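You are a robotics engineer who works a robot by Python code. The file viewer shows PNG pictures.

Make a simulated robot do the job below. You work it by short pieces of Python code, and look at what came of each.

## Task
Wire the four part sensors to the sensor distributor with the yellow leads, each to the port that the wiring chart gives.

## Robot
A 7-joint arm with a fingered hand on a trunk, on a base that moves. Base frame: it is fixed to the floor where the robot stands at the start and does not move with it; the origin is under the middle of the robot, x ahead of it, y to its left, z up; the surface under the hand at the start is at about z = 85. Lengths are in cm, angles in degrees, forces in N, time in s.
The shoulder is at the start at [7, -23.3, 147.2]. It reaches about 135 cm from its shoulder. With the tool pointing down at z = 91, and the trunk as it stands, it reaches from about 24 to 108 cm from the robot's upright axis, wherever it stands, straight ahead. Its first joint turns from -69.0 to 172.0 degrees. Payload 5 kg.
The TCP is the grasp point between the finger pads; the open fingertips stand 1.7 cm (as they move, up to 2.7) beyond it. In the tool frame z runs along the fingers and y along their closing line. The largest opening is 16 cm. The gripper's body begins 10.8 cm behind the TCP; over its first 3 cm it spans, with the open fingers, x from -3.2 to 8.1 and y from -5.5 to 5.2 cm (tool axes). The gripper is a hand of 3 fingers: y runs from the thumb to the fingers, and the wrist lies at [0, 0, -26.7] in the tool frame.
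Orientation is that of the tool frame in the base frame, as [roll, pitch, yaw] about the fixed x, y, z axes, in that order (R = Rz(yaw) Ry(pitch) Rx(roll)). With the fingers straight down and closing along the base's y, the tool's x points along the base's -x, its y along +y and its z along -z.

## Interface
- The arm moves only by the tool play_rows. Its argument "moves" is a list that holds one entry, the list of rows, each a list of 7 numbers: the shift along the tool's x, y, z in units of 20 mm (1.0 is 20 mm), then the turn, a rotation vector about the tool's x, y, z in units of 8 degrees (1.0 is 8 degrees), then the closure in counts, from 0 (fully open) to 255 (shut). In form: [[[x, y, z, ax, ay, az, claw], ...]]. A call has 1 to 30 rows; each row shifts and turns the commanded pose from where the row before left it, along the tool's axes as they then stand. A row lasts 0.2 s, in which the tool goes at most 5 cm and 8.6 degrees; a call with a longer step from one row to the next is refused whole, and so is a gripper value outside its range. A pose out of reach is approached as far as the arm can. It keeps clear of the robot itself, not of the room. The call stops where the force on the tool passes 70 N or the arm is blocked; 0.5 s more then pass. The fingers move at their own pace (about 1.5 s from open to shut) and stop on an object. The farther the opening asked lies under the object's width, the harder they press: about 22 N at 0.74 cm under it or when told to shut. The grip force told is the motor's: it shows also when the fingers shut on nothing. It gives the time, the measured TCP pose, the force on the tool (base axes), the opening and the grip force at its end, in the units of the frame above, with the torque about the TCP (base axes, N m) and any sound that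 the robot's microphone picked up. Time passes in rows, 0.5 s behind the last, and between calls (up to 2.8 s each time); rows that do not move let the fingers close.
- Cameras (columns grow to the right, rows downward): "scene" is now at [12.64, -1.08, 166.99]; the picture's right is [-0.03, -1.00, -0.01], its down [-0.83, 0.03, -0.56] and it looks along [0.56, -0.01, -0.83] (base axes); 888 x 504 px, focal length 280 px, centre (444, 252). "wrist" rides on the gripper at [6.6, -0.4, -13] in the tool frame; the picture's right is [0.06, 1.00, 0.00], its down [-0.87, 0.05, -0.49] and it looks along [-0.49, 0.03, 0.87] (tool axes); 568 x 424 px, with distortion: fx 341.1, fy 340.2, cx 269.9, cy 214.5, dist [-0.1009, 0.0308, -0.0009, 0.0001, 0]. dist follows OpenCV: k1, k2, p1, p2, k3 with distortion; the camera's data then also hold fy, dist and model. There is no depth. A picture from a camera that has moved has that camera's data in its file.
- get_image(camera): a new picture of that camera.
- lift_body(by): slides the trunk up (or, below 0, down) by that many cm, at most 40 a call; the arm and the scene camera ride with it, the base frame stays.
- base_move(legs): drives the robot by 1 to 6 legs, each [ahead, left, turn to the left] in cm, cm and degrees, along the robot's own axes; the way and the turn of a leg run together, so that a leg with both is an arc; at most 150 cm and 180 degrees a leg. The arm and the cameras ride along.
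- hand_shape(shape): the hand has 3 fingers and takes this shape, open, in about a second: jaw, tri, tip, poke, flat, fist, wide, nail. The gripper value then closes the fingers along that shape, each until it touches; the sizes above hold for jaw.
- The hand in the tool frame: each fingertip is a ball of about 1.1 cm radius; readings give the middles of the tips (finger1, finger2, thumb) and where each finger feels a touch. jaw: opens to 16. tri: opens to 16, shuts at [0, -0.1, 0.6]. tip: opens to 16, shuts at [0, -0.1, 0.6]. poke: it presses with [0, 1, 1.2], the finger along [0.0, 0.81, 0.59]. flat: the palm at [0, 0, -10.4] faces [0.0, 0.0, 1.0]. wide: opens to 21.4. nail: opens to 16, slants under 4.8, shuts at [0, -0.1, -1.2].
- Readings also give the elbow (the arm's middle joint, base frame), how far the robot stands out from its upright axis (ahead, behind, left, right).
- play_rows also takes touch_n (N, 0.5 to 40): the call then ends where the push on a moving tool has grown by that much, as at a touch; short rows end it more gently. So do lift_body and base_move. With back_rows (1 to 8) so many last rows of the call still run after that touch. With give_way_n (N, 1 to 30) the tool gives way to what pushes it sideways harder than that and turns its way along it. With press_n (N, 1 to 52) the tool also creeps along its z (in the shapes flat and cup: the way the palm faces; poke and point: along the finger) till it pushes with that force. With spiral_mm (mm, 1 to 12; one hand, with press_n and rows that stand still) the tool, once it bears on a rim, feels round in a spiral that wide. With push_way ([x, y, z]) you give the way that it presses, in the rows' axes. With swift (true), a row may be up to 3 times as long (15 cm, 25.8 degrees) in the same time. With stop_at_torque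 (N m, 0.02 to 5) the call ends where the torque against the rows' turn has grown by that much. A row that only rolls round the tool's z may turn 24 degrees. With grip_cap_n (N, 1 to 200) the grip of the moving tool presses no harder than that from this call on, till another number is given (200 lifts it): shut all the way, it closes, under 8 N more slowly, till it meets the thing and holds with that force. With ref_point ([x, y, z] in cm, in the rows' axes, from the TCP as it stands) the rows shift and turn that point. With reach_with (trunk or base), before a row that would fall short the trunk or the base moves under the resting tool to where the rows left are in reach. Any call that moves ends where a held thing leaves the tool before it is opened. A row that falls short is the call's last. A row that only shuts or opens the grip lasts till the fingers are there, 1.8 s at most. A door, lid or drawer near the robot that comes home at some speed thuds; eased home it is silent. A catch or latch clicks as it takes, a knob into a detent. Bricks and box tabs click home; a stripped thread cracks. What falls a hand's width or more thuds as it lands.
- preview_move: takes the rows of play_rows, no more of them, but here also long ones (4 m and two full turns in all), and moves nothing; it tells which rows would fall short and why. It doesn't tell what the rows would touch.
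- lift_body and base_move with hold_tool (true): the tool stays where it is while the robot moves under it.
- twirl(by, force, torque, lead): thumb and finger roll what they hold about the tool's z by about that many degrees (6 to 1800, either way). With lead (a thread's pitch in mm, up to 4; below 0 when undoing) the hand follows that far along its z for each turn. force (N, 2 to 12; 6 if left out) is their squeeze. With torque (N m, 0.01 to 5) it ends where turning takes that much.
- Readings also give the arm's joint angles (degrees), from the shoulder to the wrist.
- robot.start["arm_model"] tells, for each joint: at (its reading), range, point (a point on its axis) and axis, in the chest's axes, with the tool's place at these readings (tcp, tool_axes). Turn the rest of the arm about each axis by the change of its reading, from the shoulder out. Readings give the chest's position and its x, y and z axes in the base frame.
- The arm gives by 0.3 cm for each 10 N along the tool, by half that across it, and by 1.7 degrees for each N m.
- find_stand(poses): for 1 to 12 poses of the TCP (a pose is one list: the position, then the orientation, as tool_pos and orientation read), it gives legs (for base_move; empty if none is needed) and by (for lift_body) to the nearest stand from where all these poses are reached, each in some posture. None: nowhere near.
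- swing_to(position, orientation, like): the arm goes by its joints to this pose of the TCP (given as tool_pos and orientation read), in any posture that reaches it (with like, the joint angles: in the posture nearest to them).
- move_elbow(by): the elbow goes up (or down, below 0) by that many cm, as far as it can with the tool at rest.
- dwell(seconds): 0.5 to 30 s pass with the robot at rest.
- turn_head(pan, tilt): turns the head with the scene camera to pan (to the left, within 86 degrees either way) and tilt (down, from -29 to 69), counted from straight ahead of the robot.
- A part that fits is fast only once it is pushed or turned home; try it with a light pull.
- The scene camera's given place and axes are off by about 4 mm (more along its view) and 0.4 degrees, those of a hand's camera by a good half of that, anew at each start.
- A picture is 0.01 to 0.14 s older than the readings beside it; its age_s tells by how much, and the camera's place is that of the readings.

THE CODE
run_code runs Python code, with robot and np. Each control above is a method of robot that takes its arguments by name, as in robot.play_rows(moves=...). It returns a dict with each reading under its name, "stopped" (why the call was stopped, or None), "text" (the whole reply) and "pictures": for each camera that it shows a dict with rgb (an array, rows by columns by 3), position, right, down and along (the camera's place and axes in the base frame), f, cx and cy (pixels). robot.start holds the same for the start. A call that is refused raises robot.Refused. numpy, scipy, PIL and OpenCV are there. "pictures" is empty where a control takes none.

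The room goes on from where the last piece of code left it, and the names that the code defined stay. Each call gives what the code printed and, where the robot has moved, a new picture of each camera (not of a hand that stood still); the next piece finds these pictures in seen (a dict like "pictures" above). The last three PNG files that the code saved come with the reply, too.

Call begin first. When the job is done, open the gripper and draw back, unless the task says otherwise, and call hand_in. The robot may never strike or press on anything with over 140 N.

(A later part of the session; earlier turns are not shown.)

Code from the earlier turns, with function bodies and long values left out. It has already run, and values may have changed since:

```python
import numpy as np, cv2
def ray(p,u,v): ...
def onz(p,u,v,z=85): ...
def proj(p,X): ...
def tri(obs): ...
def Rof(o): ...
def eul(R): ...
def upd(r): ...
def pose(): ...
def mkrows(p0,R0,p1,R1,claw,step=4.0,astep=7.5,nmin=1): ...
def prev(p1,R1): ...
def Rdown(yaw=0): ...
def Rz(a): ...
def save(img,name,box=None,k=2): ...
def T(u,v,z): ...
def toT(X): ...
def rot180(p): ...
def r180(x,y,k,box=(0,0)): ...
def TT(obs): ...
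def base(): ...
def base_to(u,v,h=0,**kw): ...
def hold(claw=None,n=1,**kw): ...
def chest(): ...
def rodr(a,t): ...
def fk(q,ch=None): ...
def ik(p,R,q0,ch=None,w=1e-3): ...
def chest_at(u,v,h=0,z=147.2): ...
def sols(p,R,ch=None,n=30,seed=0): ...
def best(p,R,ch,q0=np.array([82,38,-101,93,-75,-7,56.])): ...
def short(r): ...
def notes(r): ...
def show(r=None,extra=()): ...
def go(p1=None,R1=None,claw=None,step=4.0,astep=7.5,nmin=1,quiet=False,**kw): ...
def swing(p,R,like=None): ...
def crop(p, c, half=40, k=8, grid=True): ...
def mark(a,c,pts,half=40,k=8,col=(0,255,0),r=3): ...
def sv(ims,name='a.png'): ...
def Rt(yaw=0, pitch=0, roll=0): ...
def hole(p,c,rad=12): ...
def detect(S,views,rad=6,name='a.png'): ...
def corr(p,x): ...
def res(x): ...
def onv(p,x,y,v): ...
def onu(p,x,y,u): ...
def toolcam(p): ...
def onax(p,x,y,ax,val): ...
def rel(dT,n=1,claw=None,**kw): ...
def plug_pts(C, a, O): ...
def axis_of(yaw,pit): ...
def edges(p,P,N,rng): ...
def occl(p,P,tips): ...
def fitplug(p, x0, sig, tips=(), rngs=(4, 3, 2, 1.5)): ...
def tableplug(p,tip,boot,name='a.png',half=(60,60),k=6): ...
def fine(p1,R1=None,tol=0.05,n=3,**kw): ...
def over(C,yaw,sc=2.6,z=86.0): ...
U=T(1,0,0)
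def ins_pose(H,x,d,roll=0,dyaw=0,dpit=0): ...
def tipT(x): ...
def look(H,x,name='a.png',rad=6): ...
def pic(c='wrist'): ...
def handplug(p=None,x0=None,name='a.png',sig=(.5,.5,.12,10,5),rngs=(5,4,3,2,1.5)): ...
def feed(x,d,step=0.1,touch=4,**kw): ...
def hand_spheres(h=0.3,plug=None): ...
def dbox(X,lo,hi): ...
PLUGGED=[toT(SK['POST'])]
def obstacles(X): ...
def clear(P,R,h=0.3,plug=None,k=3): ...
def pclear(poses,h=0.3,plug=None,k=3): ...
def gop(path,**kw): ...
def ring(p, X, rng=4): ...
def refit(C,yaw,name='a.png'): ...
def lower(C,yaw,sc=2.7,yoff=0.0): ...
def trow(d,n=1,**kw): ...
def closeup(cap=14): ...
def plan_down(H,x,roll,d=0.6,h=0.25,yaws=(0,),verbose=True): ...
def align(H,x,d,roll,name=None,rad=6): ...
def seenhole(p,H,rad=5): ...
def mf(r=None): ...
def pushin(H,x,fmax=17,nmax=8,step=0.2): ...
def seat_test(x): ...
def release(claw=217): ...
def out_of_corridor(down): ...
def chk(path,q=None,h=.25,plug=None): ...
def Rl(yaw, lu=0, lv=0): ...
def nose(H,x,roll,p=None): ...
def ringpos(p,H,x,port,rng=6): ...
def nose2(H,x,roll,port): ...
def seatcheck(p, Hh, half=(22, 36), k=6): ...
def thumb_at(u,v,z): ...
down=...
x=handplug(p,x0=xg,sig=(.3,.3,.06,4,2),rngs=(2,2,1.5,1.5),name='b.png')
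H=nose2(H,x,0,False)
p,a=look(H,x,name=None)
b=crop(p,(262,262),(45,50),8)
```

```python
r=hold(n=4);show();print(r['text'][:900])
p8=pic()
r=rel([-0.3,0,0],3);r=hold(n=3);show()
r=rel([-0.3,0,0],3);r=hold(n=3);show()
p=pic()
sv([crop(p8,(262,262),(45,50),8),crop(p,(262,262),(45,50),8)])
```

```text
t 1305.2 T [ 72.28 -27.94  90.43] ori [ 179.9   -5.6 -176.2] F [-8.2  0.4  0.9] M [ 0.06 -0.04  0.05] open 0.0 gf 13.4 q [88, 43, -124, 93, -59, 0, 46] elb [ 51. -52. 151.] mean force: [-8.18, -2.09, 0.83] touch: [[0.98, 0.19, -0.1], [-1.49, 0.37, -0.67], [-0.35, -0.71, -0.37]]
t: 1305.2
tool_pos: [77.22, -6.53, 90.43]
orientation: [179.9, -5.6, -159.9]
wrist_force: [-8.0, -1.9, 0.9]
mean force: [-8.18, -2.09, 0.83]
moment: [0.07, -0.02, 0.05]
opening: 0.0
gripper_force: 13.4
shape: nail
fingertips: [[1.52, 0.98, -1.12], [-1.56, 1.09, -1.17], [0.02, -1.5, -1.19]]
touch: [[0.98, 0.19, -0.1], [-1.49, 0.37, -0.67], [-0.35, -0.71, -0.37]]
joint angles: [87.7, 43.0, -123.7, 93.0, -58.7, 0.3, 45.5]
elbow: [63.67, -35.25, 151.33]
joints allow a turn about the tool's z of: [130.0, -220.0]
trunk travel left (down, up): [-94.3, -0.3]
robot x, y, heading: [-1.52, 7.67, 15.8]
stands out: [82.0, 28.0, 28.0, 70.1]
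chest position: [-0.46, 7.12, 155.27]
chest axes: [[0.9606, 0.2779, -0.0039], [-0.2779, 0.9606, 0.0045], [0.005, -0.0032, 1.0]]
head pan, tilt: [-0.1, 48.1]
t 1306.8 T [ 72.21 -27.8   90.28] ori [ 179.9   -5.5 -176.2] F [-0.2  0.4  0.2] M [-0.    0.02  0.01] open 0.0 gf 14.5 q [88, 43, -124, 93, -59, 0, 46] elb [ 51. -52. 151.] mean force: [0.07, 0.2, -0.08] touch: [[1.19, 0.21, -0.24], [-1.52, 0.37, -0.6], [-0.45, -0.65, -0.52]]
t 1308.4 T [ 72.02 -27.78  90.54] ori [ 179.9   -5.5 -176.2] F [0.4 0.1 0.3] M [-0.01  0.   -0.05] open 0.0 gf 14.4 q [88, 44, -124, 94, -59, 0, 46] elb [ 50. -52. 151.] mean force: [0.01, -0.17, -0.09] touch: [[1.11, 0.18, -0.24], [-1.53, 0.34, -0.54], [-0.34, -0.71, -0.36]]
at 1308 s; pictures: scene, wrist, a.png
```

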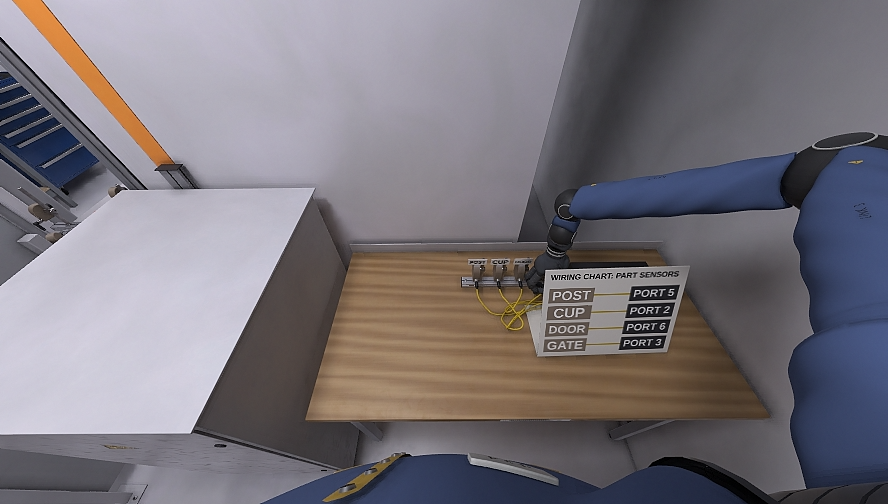

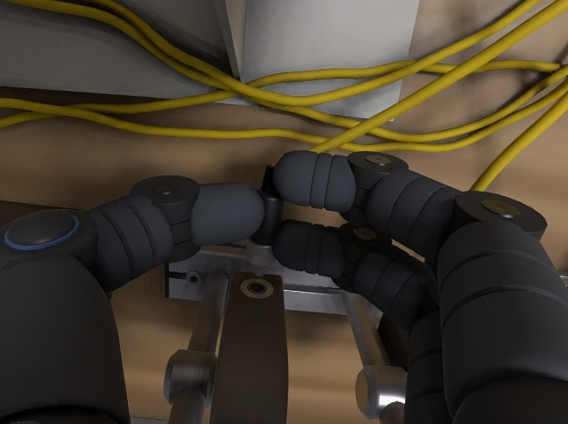

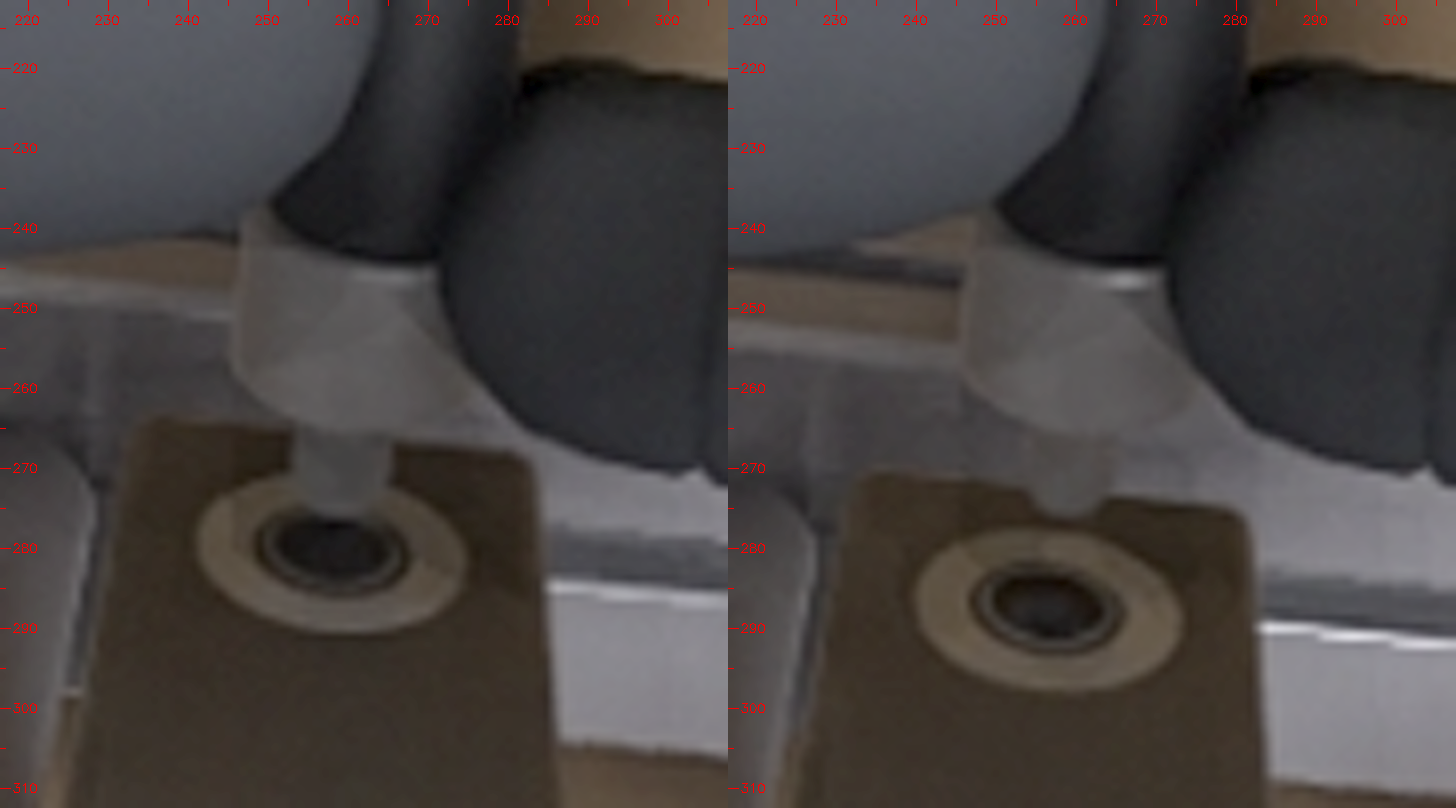

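```python
for z0 in (-1.1,-0.95,-0.8,-0.65,-0.5):
    for pp_ in (p8,p):
        x0=np.array([-2.43-(z0+0.99)*0.65,-0.48,z0,184.5,-2])
        xx,e,_=fitplug(toolcam(pp_),x0,(.3,.3,.01,4,8),pp_['tips'],rngs=(3,2,1.5,1.5))
        print(z0,xx,'tip',xx[:3]+axis_of(*xx[3:]),round(e,3))
```

```text
-1.1 [ -2.29  -0.47  -1.1  184.05  -3.56] tip [-3.29 -0.54 -1.16] 0.195
-1.1 [ -2.28  -0.47  -1.1  183.75  -2.03] tip [-3.27 -0.53 -1.13] 0.18
-0.95 [ -2.41  -0.47  -0.95 183.84  -3.95] tip [-3.41 -0.53 -1.02] 0.166
-0.95 [ -2.39  -0.47  -0.95 183.78  -3.13] tip [-3.39 -0.53 -1.01] 0.16
-0.8 [ -2.54  -0.47  -0.8  183.9   -4.26] tip [-3.53 -0.54 -0.87] 0.16
-0.8 [ -2.52  -0.46  -0.8  183.75  -3.1 ] tip [-3.52 -0.53 -0.85] 0.137
-0.65 [ -2.65  -0.47  -0.65 184.01  -5.74] tip [-3.64 -0.54 -0.75] 0.037
-0.65 [ -2.64  -0.46  -0.65 183.82  -4.1 ] tip [-3.63 -0.53 -0.72] 0.016
-0.5 [ -2.76  -0.47  -0.5  184.03  -6.54] tip [-3.75 -0.54 -0.62] 0.093
-0.5 [ -2.75  -0.46  -0.5  183.89  -4.76] tip [-3.75 -0.53 -0.58] 0.147
at 1308 s; pictures: none, as the robot has not moved
```

```python
x=np.array([-2.64,-0.465,-0.65,183.9,-5.2])
H=T(75.98,-27.98,91.13)
H=nose2(H,x,0,False)
```

```text
hole [ 75.98 -28.09  91.38] score 15.0 hole-tip [ 0.56 -0.12  0.24] F [-0.1   0.17  0.13]
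hole [ 75.98 -28.07  91.16] score 15.0 hole-tip [ 0.59  0.01 -0.14] F [-0.65  0.08 -0.47]
hole [ 75.98 -28.06  91.4 ] score 15.0 hole-tip [ 0.05 -0.    0.18] F [-0.18 -0.31 -0.32]
hole [ 75.98 -28.13  91.09] score 15.0 hole-tip [ 0.11 -0.01 -0.09] F [-0.11  0.22  0.02]
at 1317 s; pictures: scene, wrist, a.png
```

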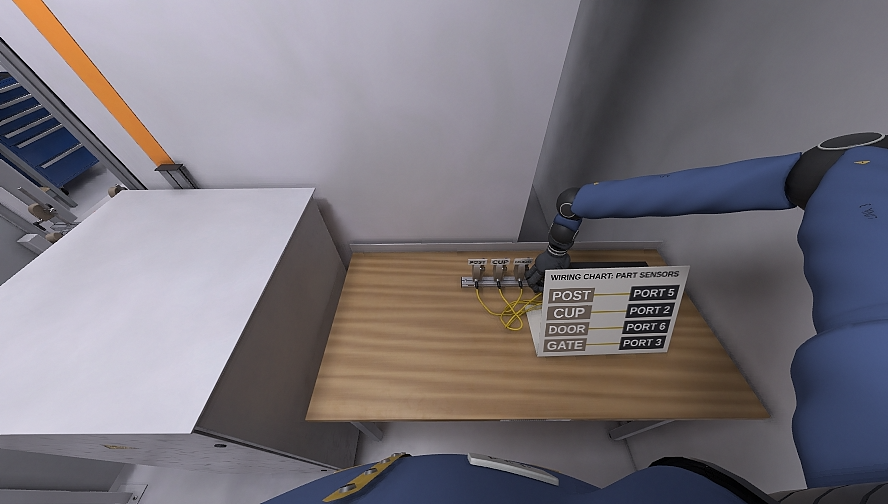

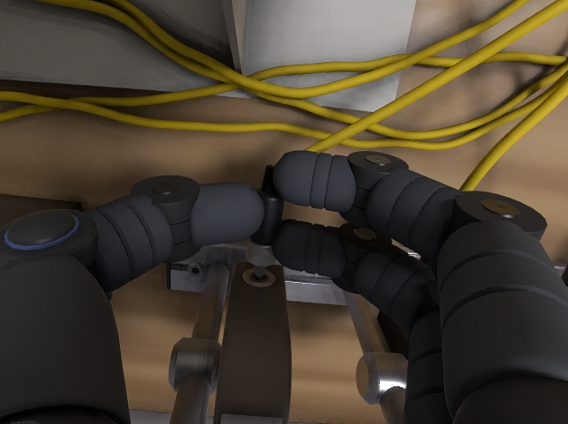

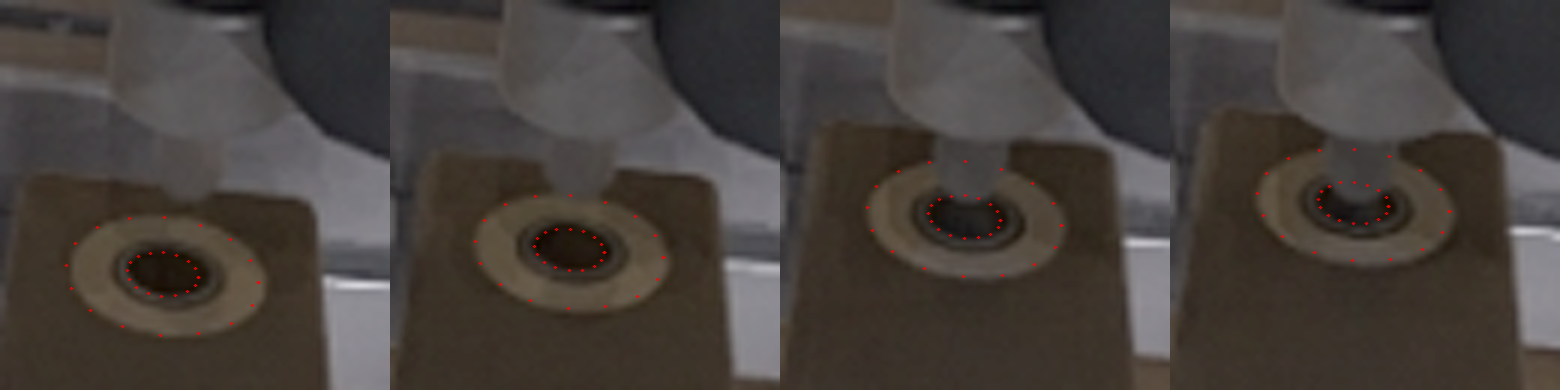

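```python
ok=pushin(H,x,fmax=3.5,step=0.15,nmax=5)
```

```text
tip [ 76.03 -28.09  91.32] F [-1.48  0.2  -0.65] gf 14.0 0.0 [[1.12, 0.25, -0.2], [-1.57, 0.32, -0.53], [-0.32, -0.69, -0.4]] []
tip [ 75.94 -28.08  91.34] F [-2.4  -0.01 -0.71] gf 14.1 0.0 [[1.13, 0.12, -0.19], [-1.53, 0.22, -0.59], [-0.37, -0.66, -0.45]] []
tip [ 76.39 -27.98  91.18] F [-4.36  0.14 -0.22] gf 13.9 0.0 [[1.13, 0.16, -0.15], [-1.46, 0.27, -0.6], [-0.47, -0.71, -0.35]] []
at 1321 s; pictures: scene, wrist, a.png
```

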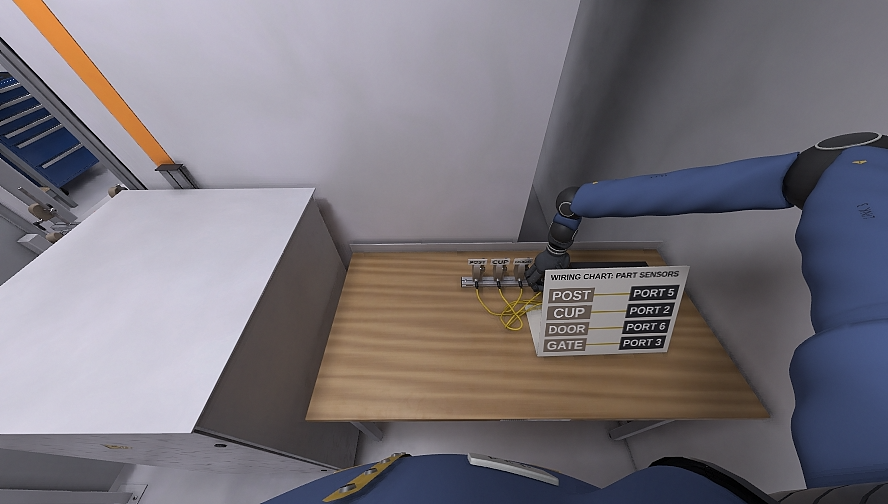

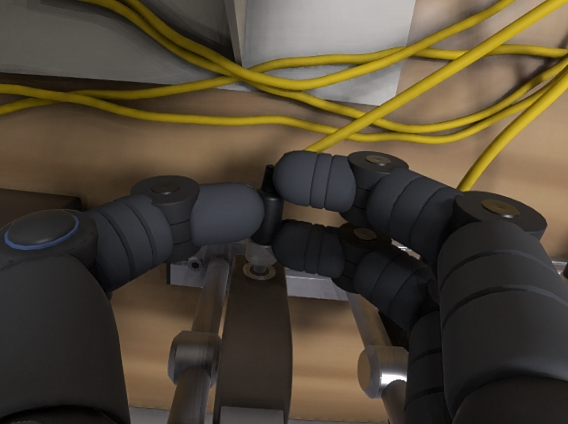

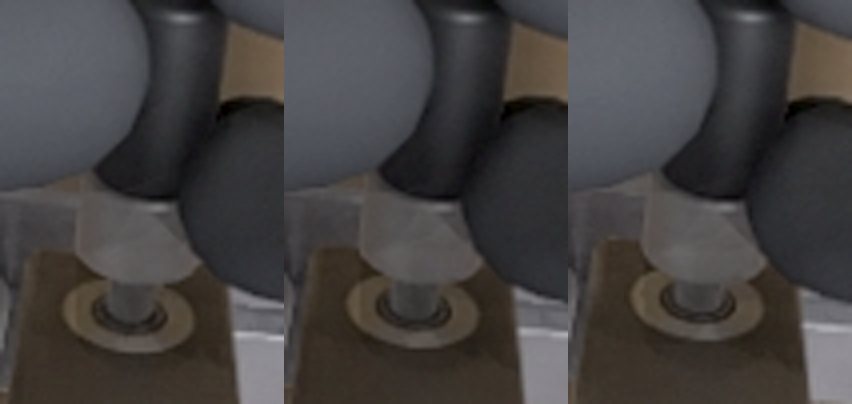

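```python
ok=pushin(H,x,fmax=13.5,step=0.18,nmax=10);print(ok)
```

```text
tip [ 76.3  -28.01  91.25] F [-6.49  0.14 -0.19] gf 13.8 0.0 [[1.14, 0.21, -0.26], [-1.56, 0.26, -0.62], [-0.39, -0.69, -0.48]] []
tip [ 76.54 -28.2   91.24] F [-8.58  0.24  0.57] gf 14.0 0.0 [[0.93, 0.21, -0.07], [-1.44, 0.4, -0.7], [-0.42, -0.71, -0.34]] []
tip [ 76.58 -28.21  91.22] F [-10.46   0.34   0.65] gf 13.9 0.0 [[0.89, 0.23, -0.09], [-1.46, 0.46, -0.68], [-0.32, -0.69, -0.4]] []
tip [ 76.89 -28.13  91.24] F [-8.49  0.08  0.84] gf 14.0 0.0 [[1.02, 0.19, -0.12], [-1.49, 0.3, -0.7], [-0.27, -0.7, -0.38]] []
tip [ 76.94 -28.2   91.4 ] F [-9.34  1.2   0.77] gf 14.0 0.0 [[1.15, 0.25, -0.09], [-1.55, 0.27, -0.7], [-0.32, -0.65, -0.37]] ['heard: snap']
True
at 1329 s; pictures: scene, wrist, a.png
```

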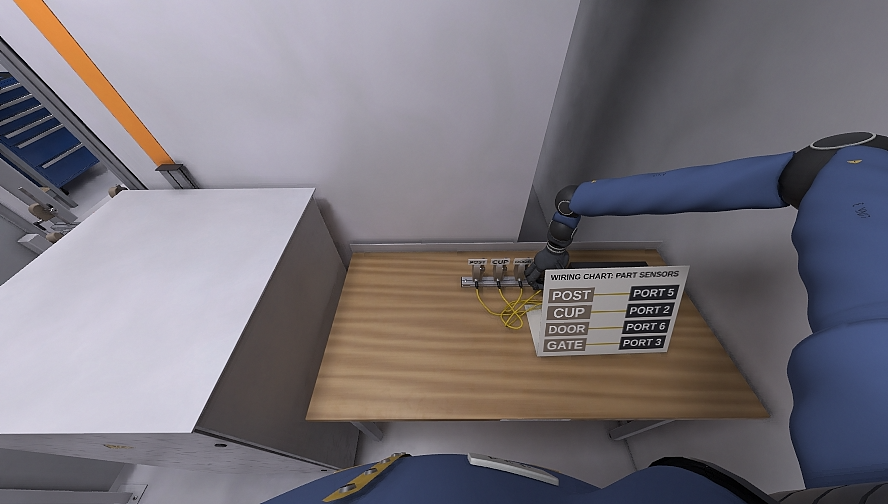

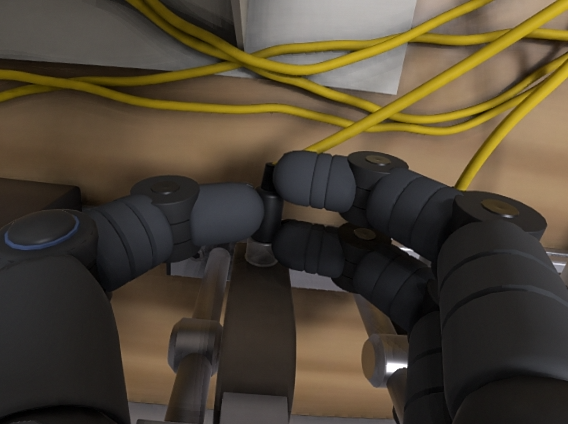

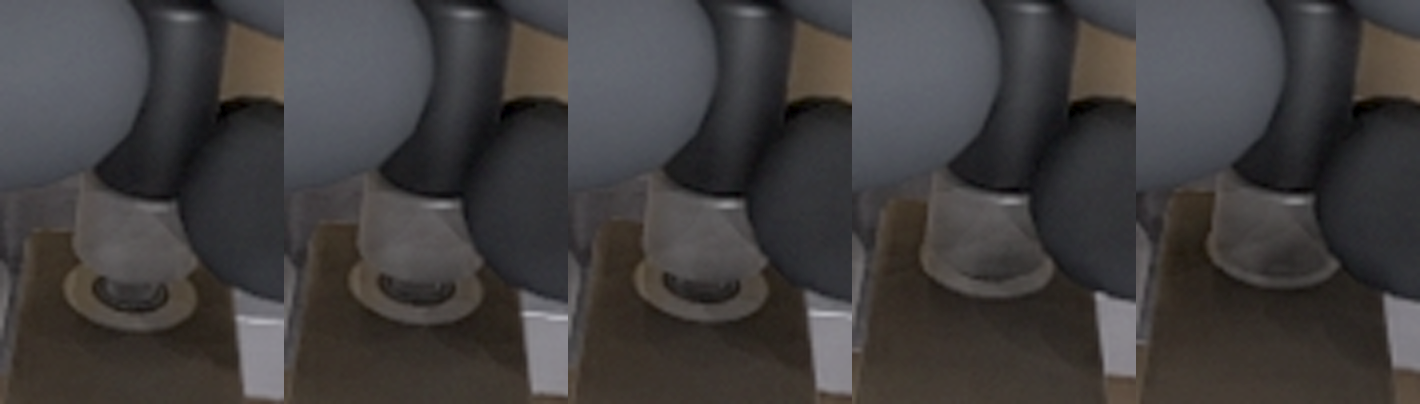

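```python
seat_test(x)
p=pic();sv([crop(p,(262,245),(35,50),8)])
```

```text
seat [ 77.01 -28.19  91.27] [-10.32  -0.09   1.17] []
pull [ 77.01 -28.18  91.28] [-7.43 -1.2   0.65] []
pull [ 76.98 -28.17  91.31] [-1.65 -0.23 -0.46] []
pull [ 76.92 -28.    91.43] [ 2.66 -1.35 -1.5 ] []
rest [ 76.92 -28.02  91.42] [-1.58 -0.58 -0.75]
at 1335 s; pictures: scene, wrist, a.png
```

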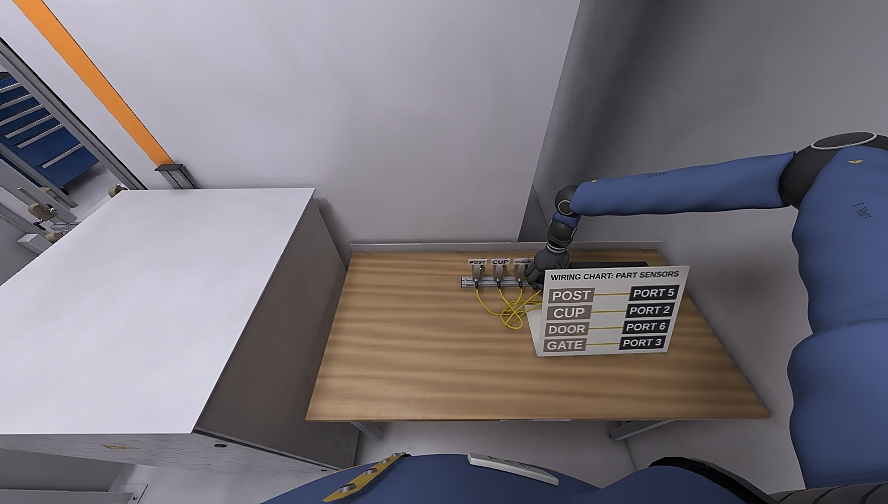

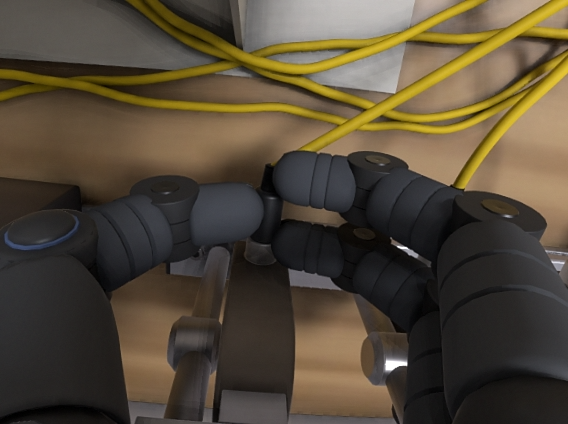

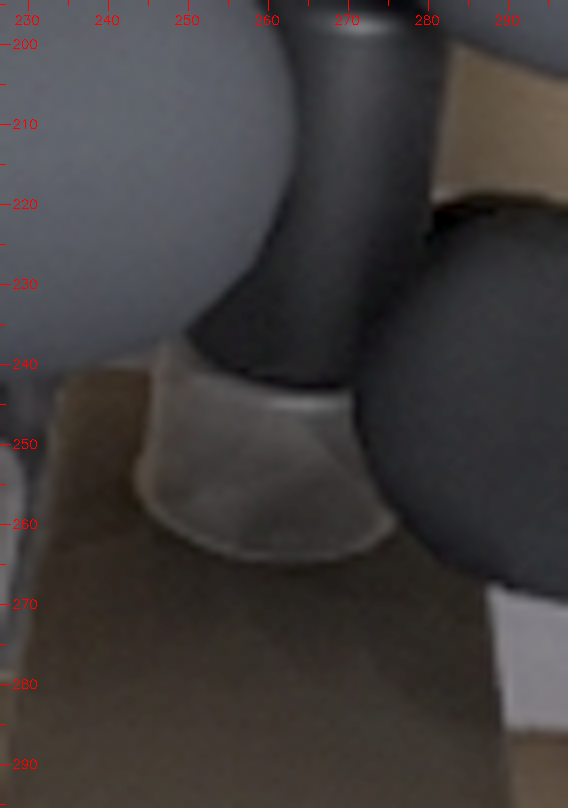

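```python
release(220);PLUGGED.append(np.array([75.98,-28.1,91.25]))
print(PLUGGED)
p=pic();sv([crop(p,(262,225),(70,80),5)])
```

```text
t 1336.4 T [ 73.27 -27.73  91.  ] ori [ 179.3   -5.1 -176.2] F [-0.6 -0.5 -0.8] M [ 0.01  0.02 -0.01] open 2.21 gf 0.0 q [88, 43, -123, 92, -59, 1, 45] elb [ 51. -52. 152.] mean force: [0.13, -0.5, -0.03]
t 1338.7 T [ 73.13 -27.77  93.25] ori [ 179.3   -5.1 -176.2] F [ 0.4 -0.  -0.1] M [-0.01  0.02 -0.04] open 2.21 gf 0.0 q [90, 44, -123, 94, -60, 1, 46] elb [ 51. -53. 153.]
[array([75.98, -3.98, 91.23]), array([ 75.9 , -59.73,  91.34]), array([ 75.9 , -64.11,  91.3 ]), array([ 75.98, -20.15,  91.25]), array([ 75.9 , -46.5 ,  91.35]), array([ 75.98, -12.08,  91.23]), array([ 75.9 , -50.85,  91.35]), array([ 75.98, -28.1 ,  91.25])]
at 1339 s; pictures: scene, wrist, a.png
```

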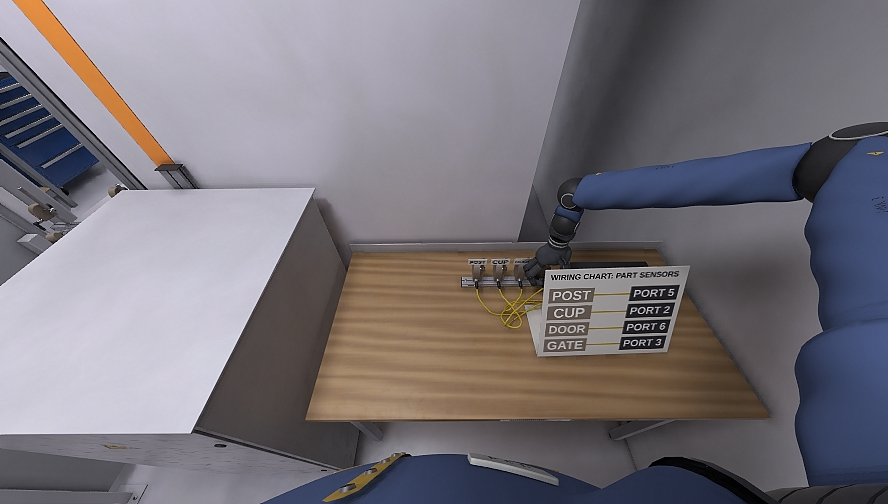

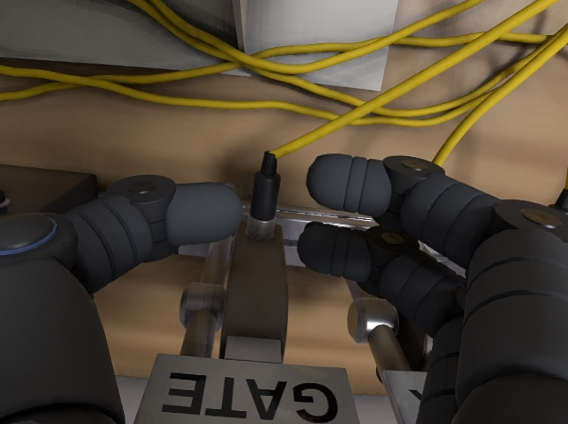

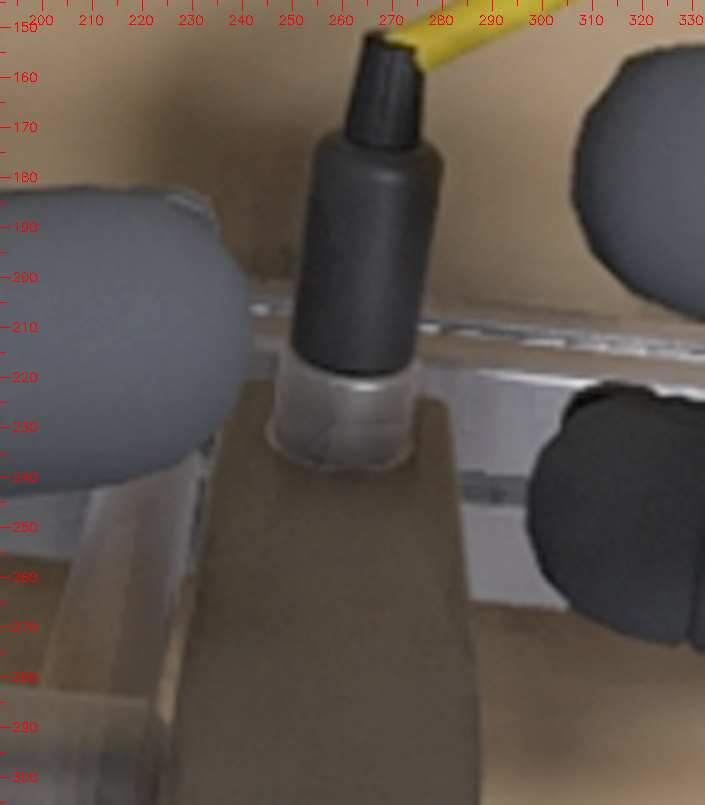

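```python
path=[(P+T(1.0,0,0),R) for P,R in down[::-1][3:]]
pp=[pose()]+path
for a,b in zip(pp[:-1],pp[1:]): print(np.round(toT(b[0]),1),pclear([a,b],1.1,None,3))
```

```text
[ 70.2 -28.   96. ] [(0.13, 'DOOR', 'f2'), (1.07, 'GATE', 'f2'), (2.06, 'plug-28', 'th')]
[ 70.2 -28.   98.5] [(1.33, 'DOOR', 'f2'), (1.96, 'GATE', 'th'), (3.32, 'chart', 'cam')]
[ 70.2 -28.  102.5] [(2.61, 'DOOR', 'f2'), (3.36, 'GATE', 'th'), (3.53, 'chart', 'cam')]
[ 70.7 -28.  108.5] [(3.17, 'chart', 'f1'), (4.61, 'GATE', 'f2'), (4.73, 'DOOR', 'f2')]
at 1339 s; pictures: none, as the robot has not moved
```

```python
out_of_corridor(down)
```

```text
[(0.13, 'DOOR', 'f2'), (1.07, 'GATE', 'f2'), (2.06, 'plug-28', 'th')]
t 1347.8 T [ 70.84 -28.11 108.3 ] ori [ 178.4  -14.6 -174.1] F [0.1 0.4 0.2] M [-0.05  0.02  0.03] open 2.18 gf 0.0 q [101, 45, -121, 98, -75, 16, 44] elb [ 49. -53. 161.]
t 1348.9 T [ 74.08 -24.93 118.14] ori [-179.9   -0.2 -179.9] F [ 0.2  0.2 -1. ] M [0.   0.01 0.01] open 2.18 gf 0.0 q [109, 48, -117, 108, -74, 8, 58] elb [ 46. -55. 166.]
at 1349 s; pictures: scene, wrist
```

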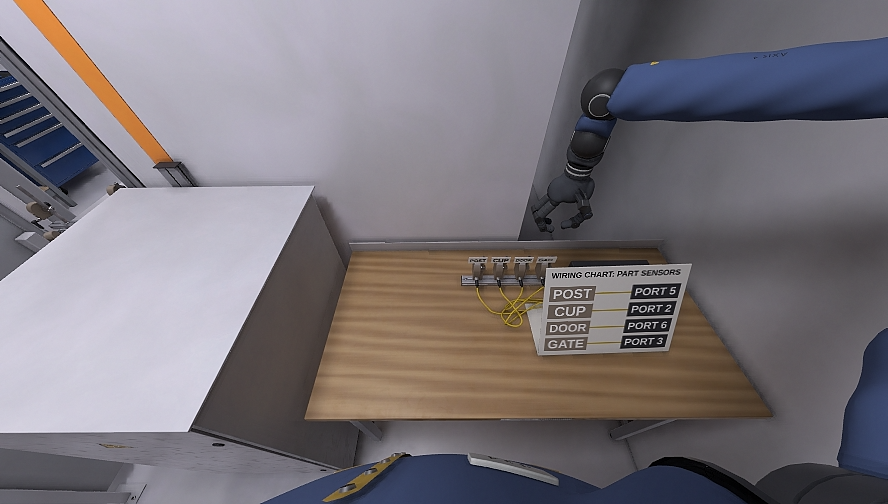

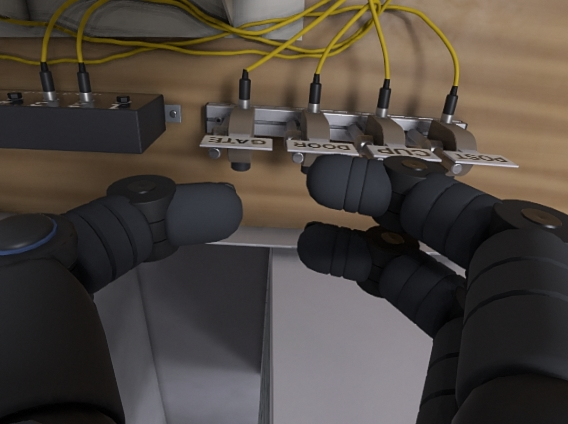

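```python
views={}
def inspect_at(v,z,idx,u=81.6):
    pth=[(T(u,v,z),Rt(0))]
    c=pclear([pose()]+pth,1.1);print(c)
    if c[0][0]<1.2: print('too near');return []
    r=gop(pth,step=1.5,astep=4,touch_n=4);r=hold(n=3);show()
    p=pic();views[v]=p;ims=[]
    for i in idx:
        c=proj(p,T(*PLUGGED[i])-0.8*U)[0]
        ims.append(crop(p,c,(20,26),10,False))
    return ims
r=go(T(81.6,-24.2,112),Rt(0),step=2)
ims=inspect_at(-24.2,104.5,[7,3])
ims+=inspect_at(-8,104.5,[5,0])
sv(ims)
```

```text
t 1350.4 T [ 81.49 -24.16 111.88] ori [-180.     0.4 -179.8] F [-0.4  0.1  0.5] M [-0.02 -0.02 -0.04] open 2.18 gf 0.0 q [103, 42, -118, 96, -70, 7, 52] elb [ 51. -51. 163.]
[(3.42, 'DOOR', 'f1'), (4.16, 'GATE', 'f1'), (5.67, 'CUP', 'f1')]
t 1354.4 T [ 81.69 -24.37 104.72] ori [-180.    -0.3 -179.8] F [-0.9  0.2 -0.5] M [-0.01 -0.01 -0.03] open 2.18 gf 0.0 q [98, 41, -120, 93, -65, 4, 51] elb [ 52. -50. 159.] mean force: [-0.44, -0.36, -0.05]
[(3.42, 'POST', 'f1'), (3.46, 'CUP', 'f1'), (3.58, 'DOOR', 'f1')]
t 1362.9 T [ 81.52  -8.07 104.35] ori [180.    0.1 179.7] F [0.7 0.2 0. ] M [0.02 0.05 0.  ] open 2.18 gf 0.0 q [95, 29, -116, 92, -66, 3, 63] elb [ 58. -40. 158.] mean force: [-0.07, -0.05, -0.11]
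at 1363 s; pictures: scene, wrist, a.png
```

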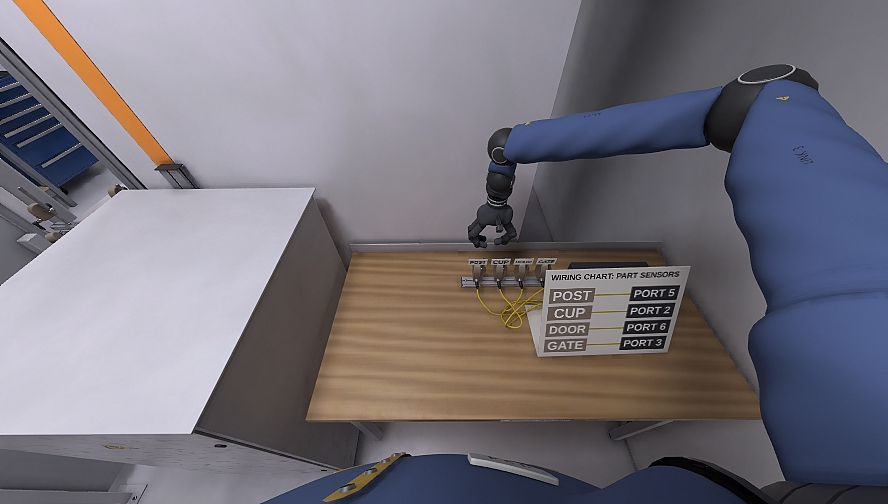

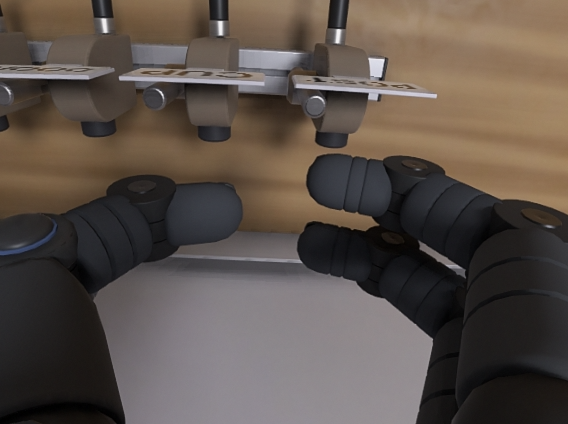

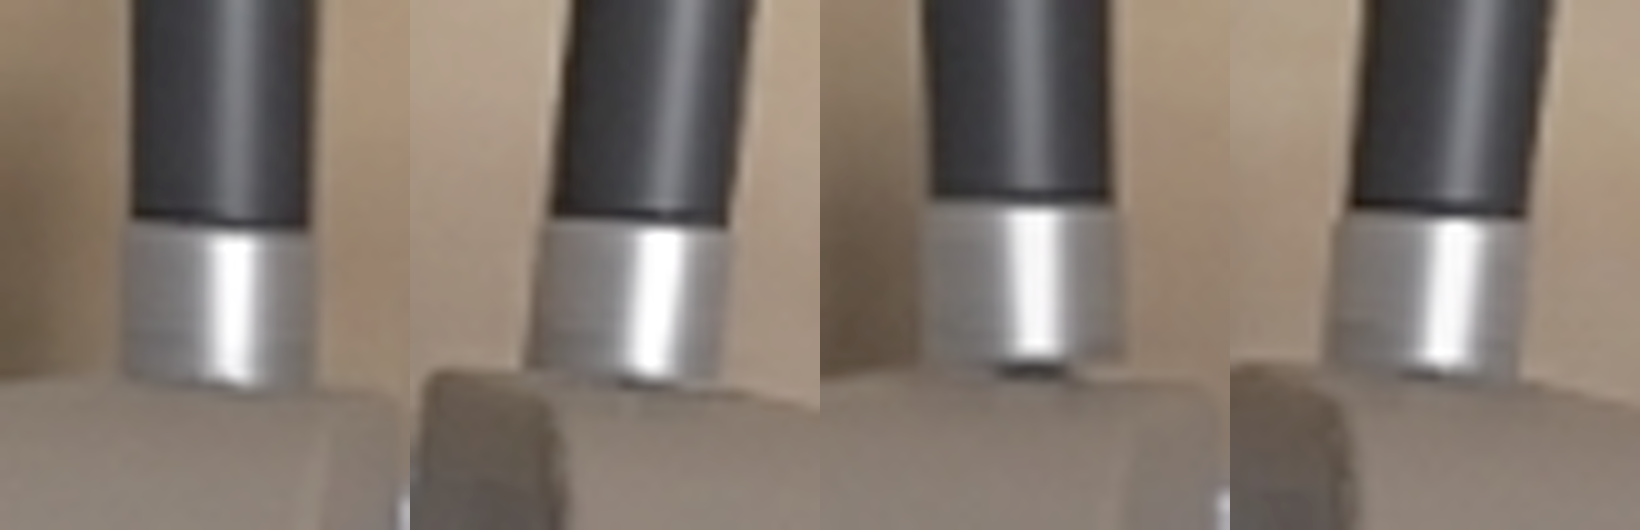

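```python
r=gop([(T(81.6,-20,106),Rt(0)),(T(81.6,-40,106),Rt(0))],step=2.5,touch_n=4);show()
ims=inspect_at(-48.7,99,[4,6],u=81.8)
ims+=inspect_at(-59,99,[1,2],u=81.8)
sv(ims)
```

```text
t 1376.7 T [ 81.58 -39.95 105.97] ori [-179.9   -0.1 -179.9] F [ 0.6 -0.2 -0.7] M [-0.02 -0.01  0.  ] open 2.18 gf 0.1 q [100, 50, -123, 88, -65, 7, 37] elb [ 46. -57. 160.]
[(4.14, 'dist', 'f1'), (6.5, 'GATE', 'f1'), (6.88, 'chart', 'cam')]
t 1383.0 T [ 82.09 -48.81  99.07] ori [-179.9    0.  -179.9] F [ 0.2 -0.8  1.1] M [0.01 0.02 0.01] open 2.18 gf 0.1 q [96, 52, -126, 79, -60, 9, 28] elb [ 45. -58. 156.] mean force: [-0.09, -0.28, -0.24]
[(4.14, 'dist', 'f1'), (6.59, 'chart', 'cam'), (8.22, 'cap1', 'f1')]
t 1388.1 T [ 81.59 -58.89  99.18] ori [-179.9   -0.1 -179.9] F [-0.5 -0.5 -0.2] M [0.01 0.01 0.  ] open 2.18 gf 0.1 q [96, 55, -126, 71, -61, 12, 18] elb [ 42. -60. 155.] mean force: [0.12, 0.15, 0.23]
at 1388 s; pictures: scene, wrist, a.png
```

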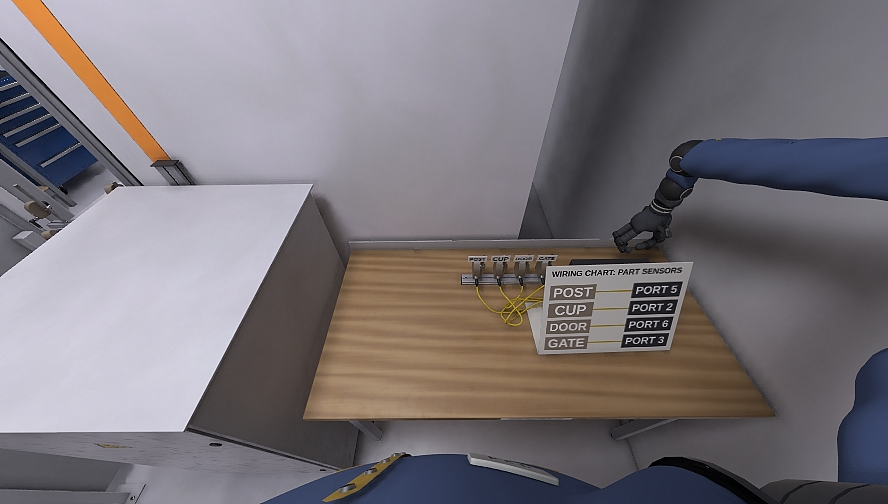

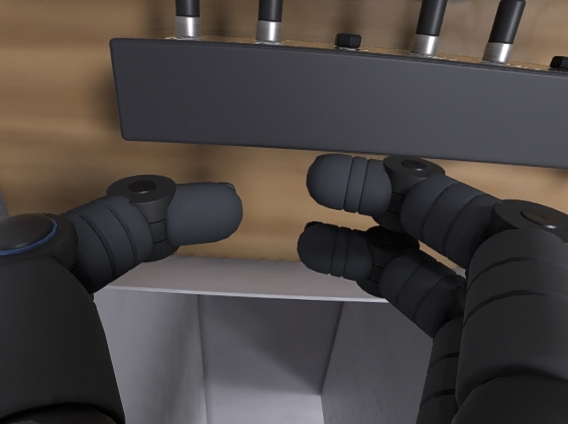

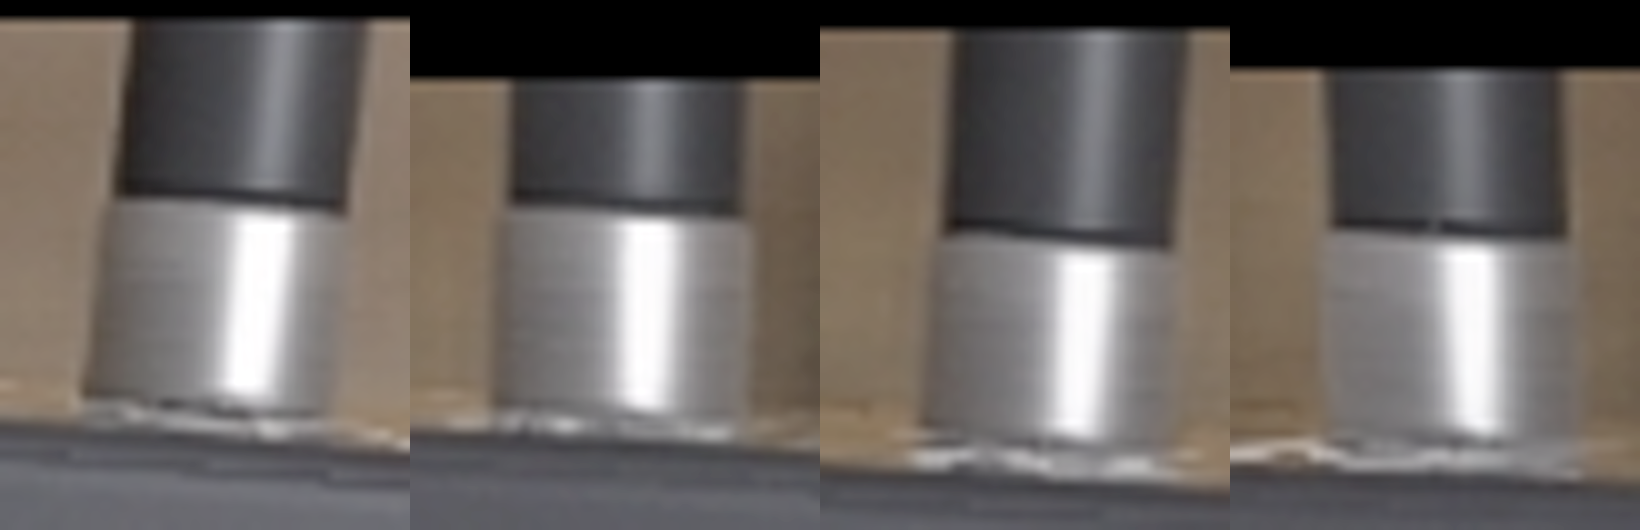

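```python
ov=[]
r=go(T(78,-56,108),Rt(0),step=2,touch_n=4)
for u,v,z,R in ((74,-56,112,Rt(0,-12)),(74,-38,112,Rt(0,-12)),(71,-20,112,Rt(0,-15))):
    c=pclear([pose(),(T(u,v,z),R)],1.1);print(c)
    if c[0][0]<2: print('skip');continue
    r=go(T(u,v,z),R,step=2,astep=4,touch_n=4);r=hold(n=3)
    ov.append(pic())
print(len(ov))
from PIL import Image
for i,p in enumerate(ov):
    im=Image.fromarray(p['rgb'][::-1,::-1]).resize((1420,1060),Image.LANCZOS);im.save('ov%d.png'%i)
```

```text
t 1392.5 T [ 77.9  -56.09 107.8 ] ori [-179.9    0.  -179.9] F [ 0.2 -0.2  0.1] M [-0.01  0.01  0.04] open 2.18 gf 0.1 q [100, 62, -118, 82, -71, 7, 21] elb [ 38. -64. 158.]
[(5.55, 'chart', 'f1'), (10.92, 'gus-56', 'cam'), (12.94, 'dist', 'f1')]
t 1395.3 T [ 74.15 -55.82 112.31] ori [ 179.6  -11.9 -179.9] F [0.2 0.2 0.7] M [-0.02 -0.03  0.03] open 2.18 gf 0.1 q [107, 57, -127, 79, -81, 17, 19] elb [ 41. -61. 162.]
[(5.72, 'chart', 'f1'), (10.55, 'back', 'wrist'), (11.03, 'GATE', 'f2')]
t 1403.5 T [ 73.9  -38.17 111.95] ori [-179.9  -12.  -180. ] F [ 0.6  0.7 -0.5] M [-0.03  0.01 -0.03] open 2.18 gf 0.0 q [106, 50, -124, 93, -77, 17, 39] elb [ 45. -56. 163.]
[(4.08, 'chart', 'f1'), (10.37, 'GATE', 'f2'), (10.62, 'back', 'wrist')]
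t 1411.9 T [ 71.14 -20.05 111.89] ori [-179.7  -14.7  179.5] F [-0.4  0.8 -0.7] M [ 0.02 -0.01 -0.01] open 2.18 gf 0.1 q [106, 39, -123, 101, -73, 20, 59] elb [ 53. -48. 165.]
3
at 1413 s; pictures: scene, wrist, ov0.png, ov1.png, ov2.png
```

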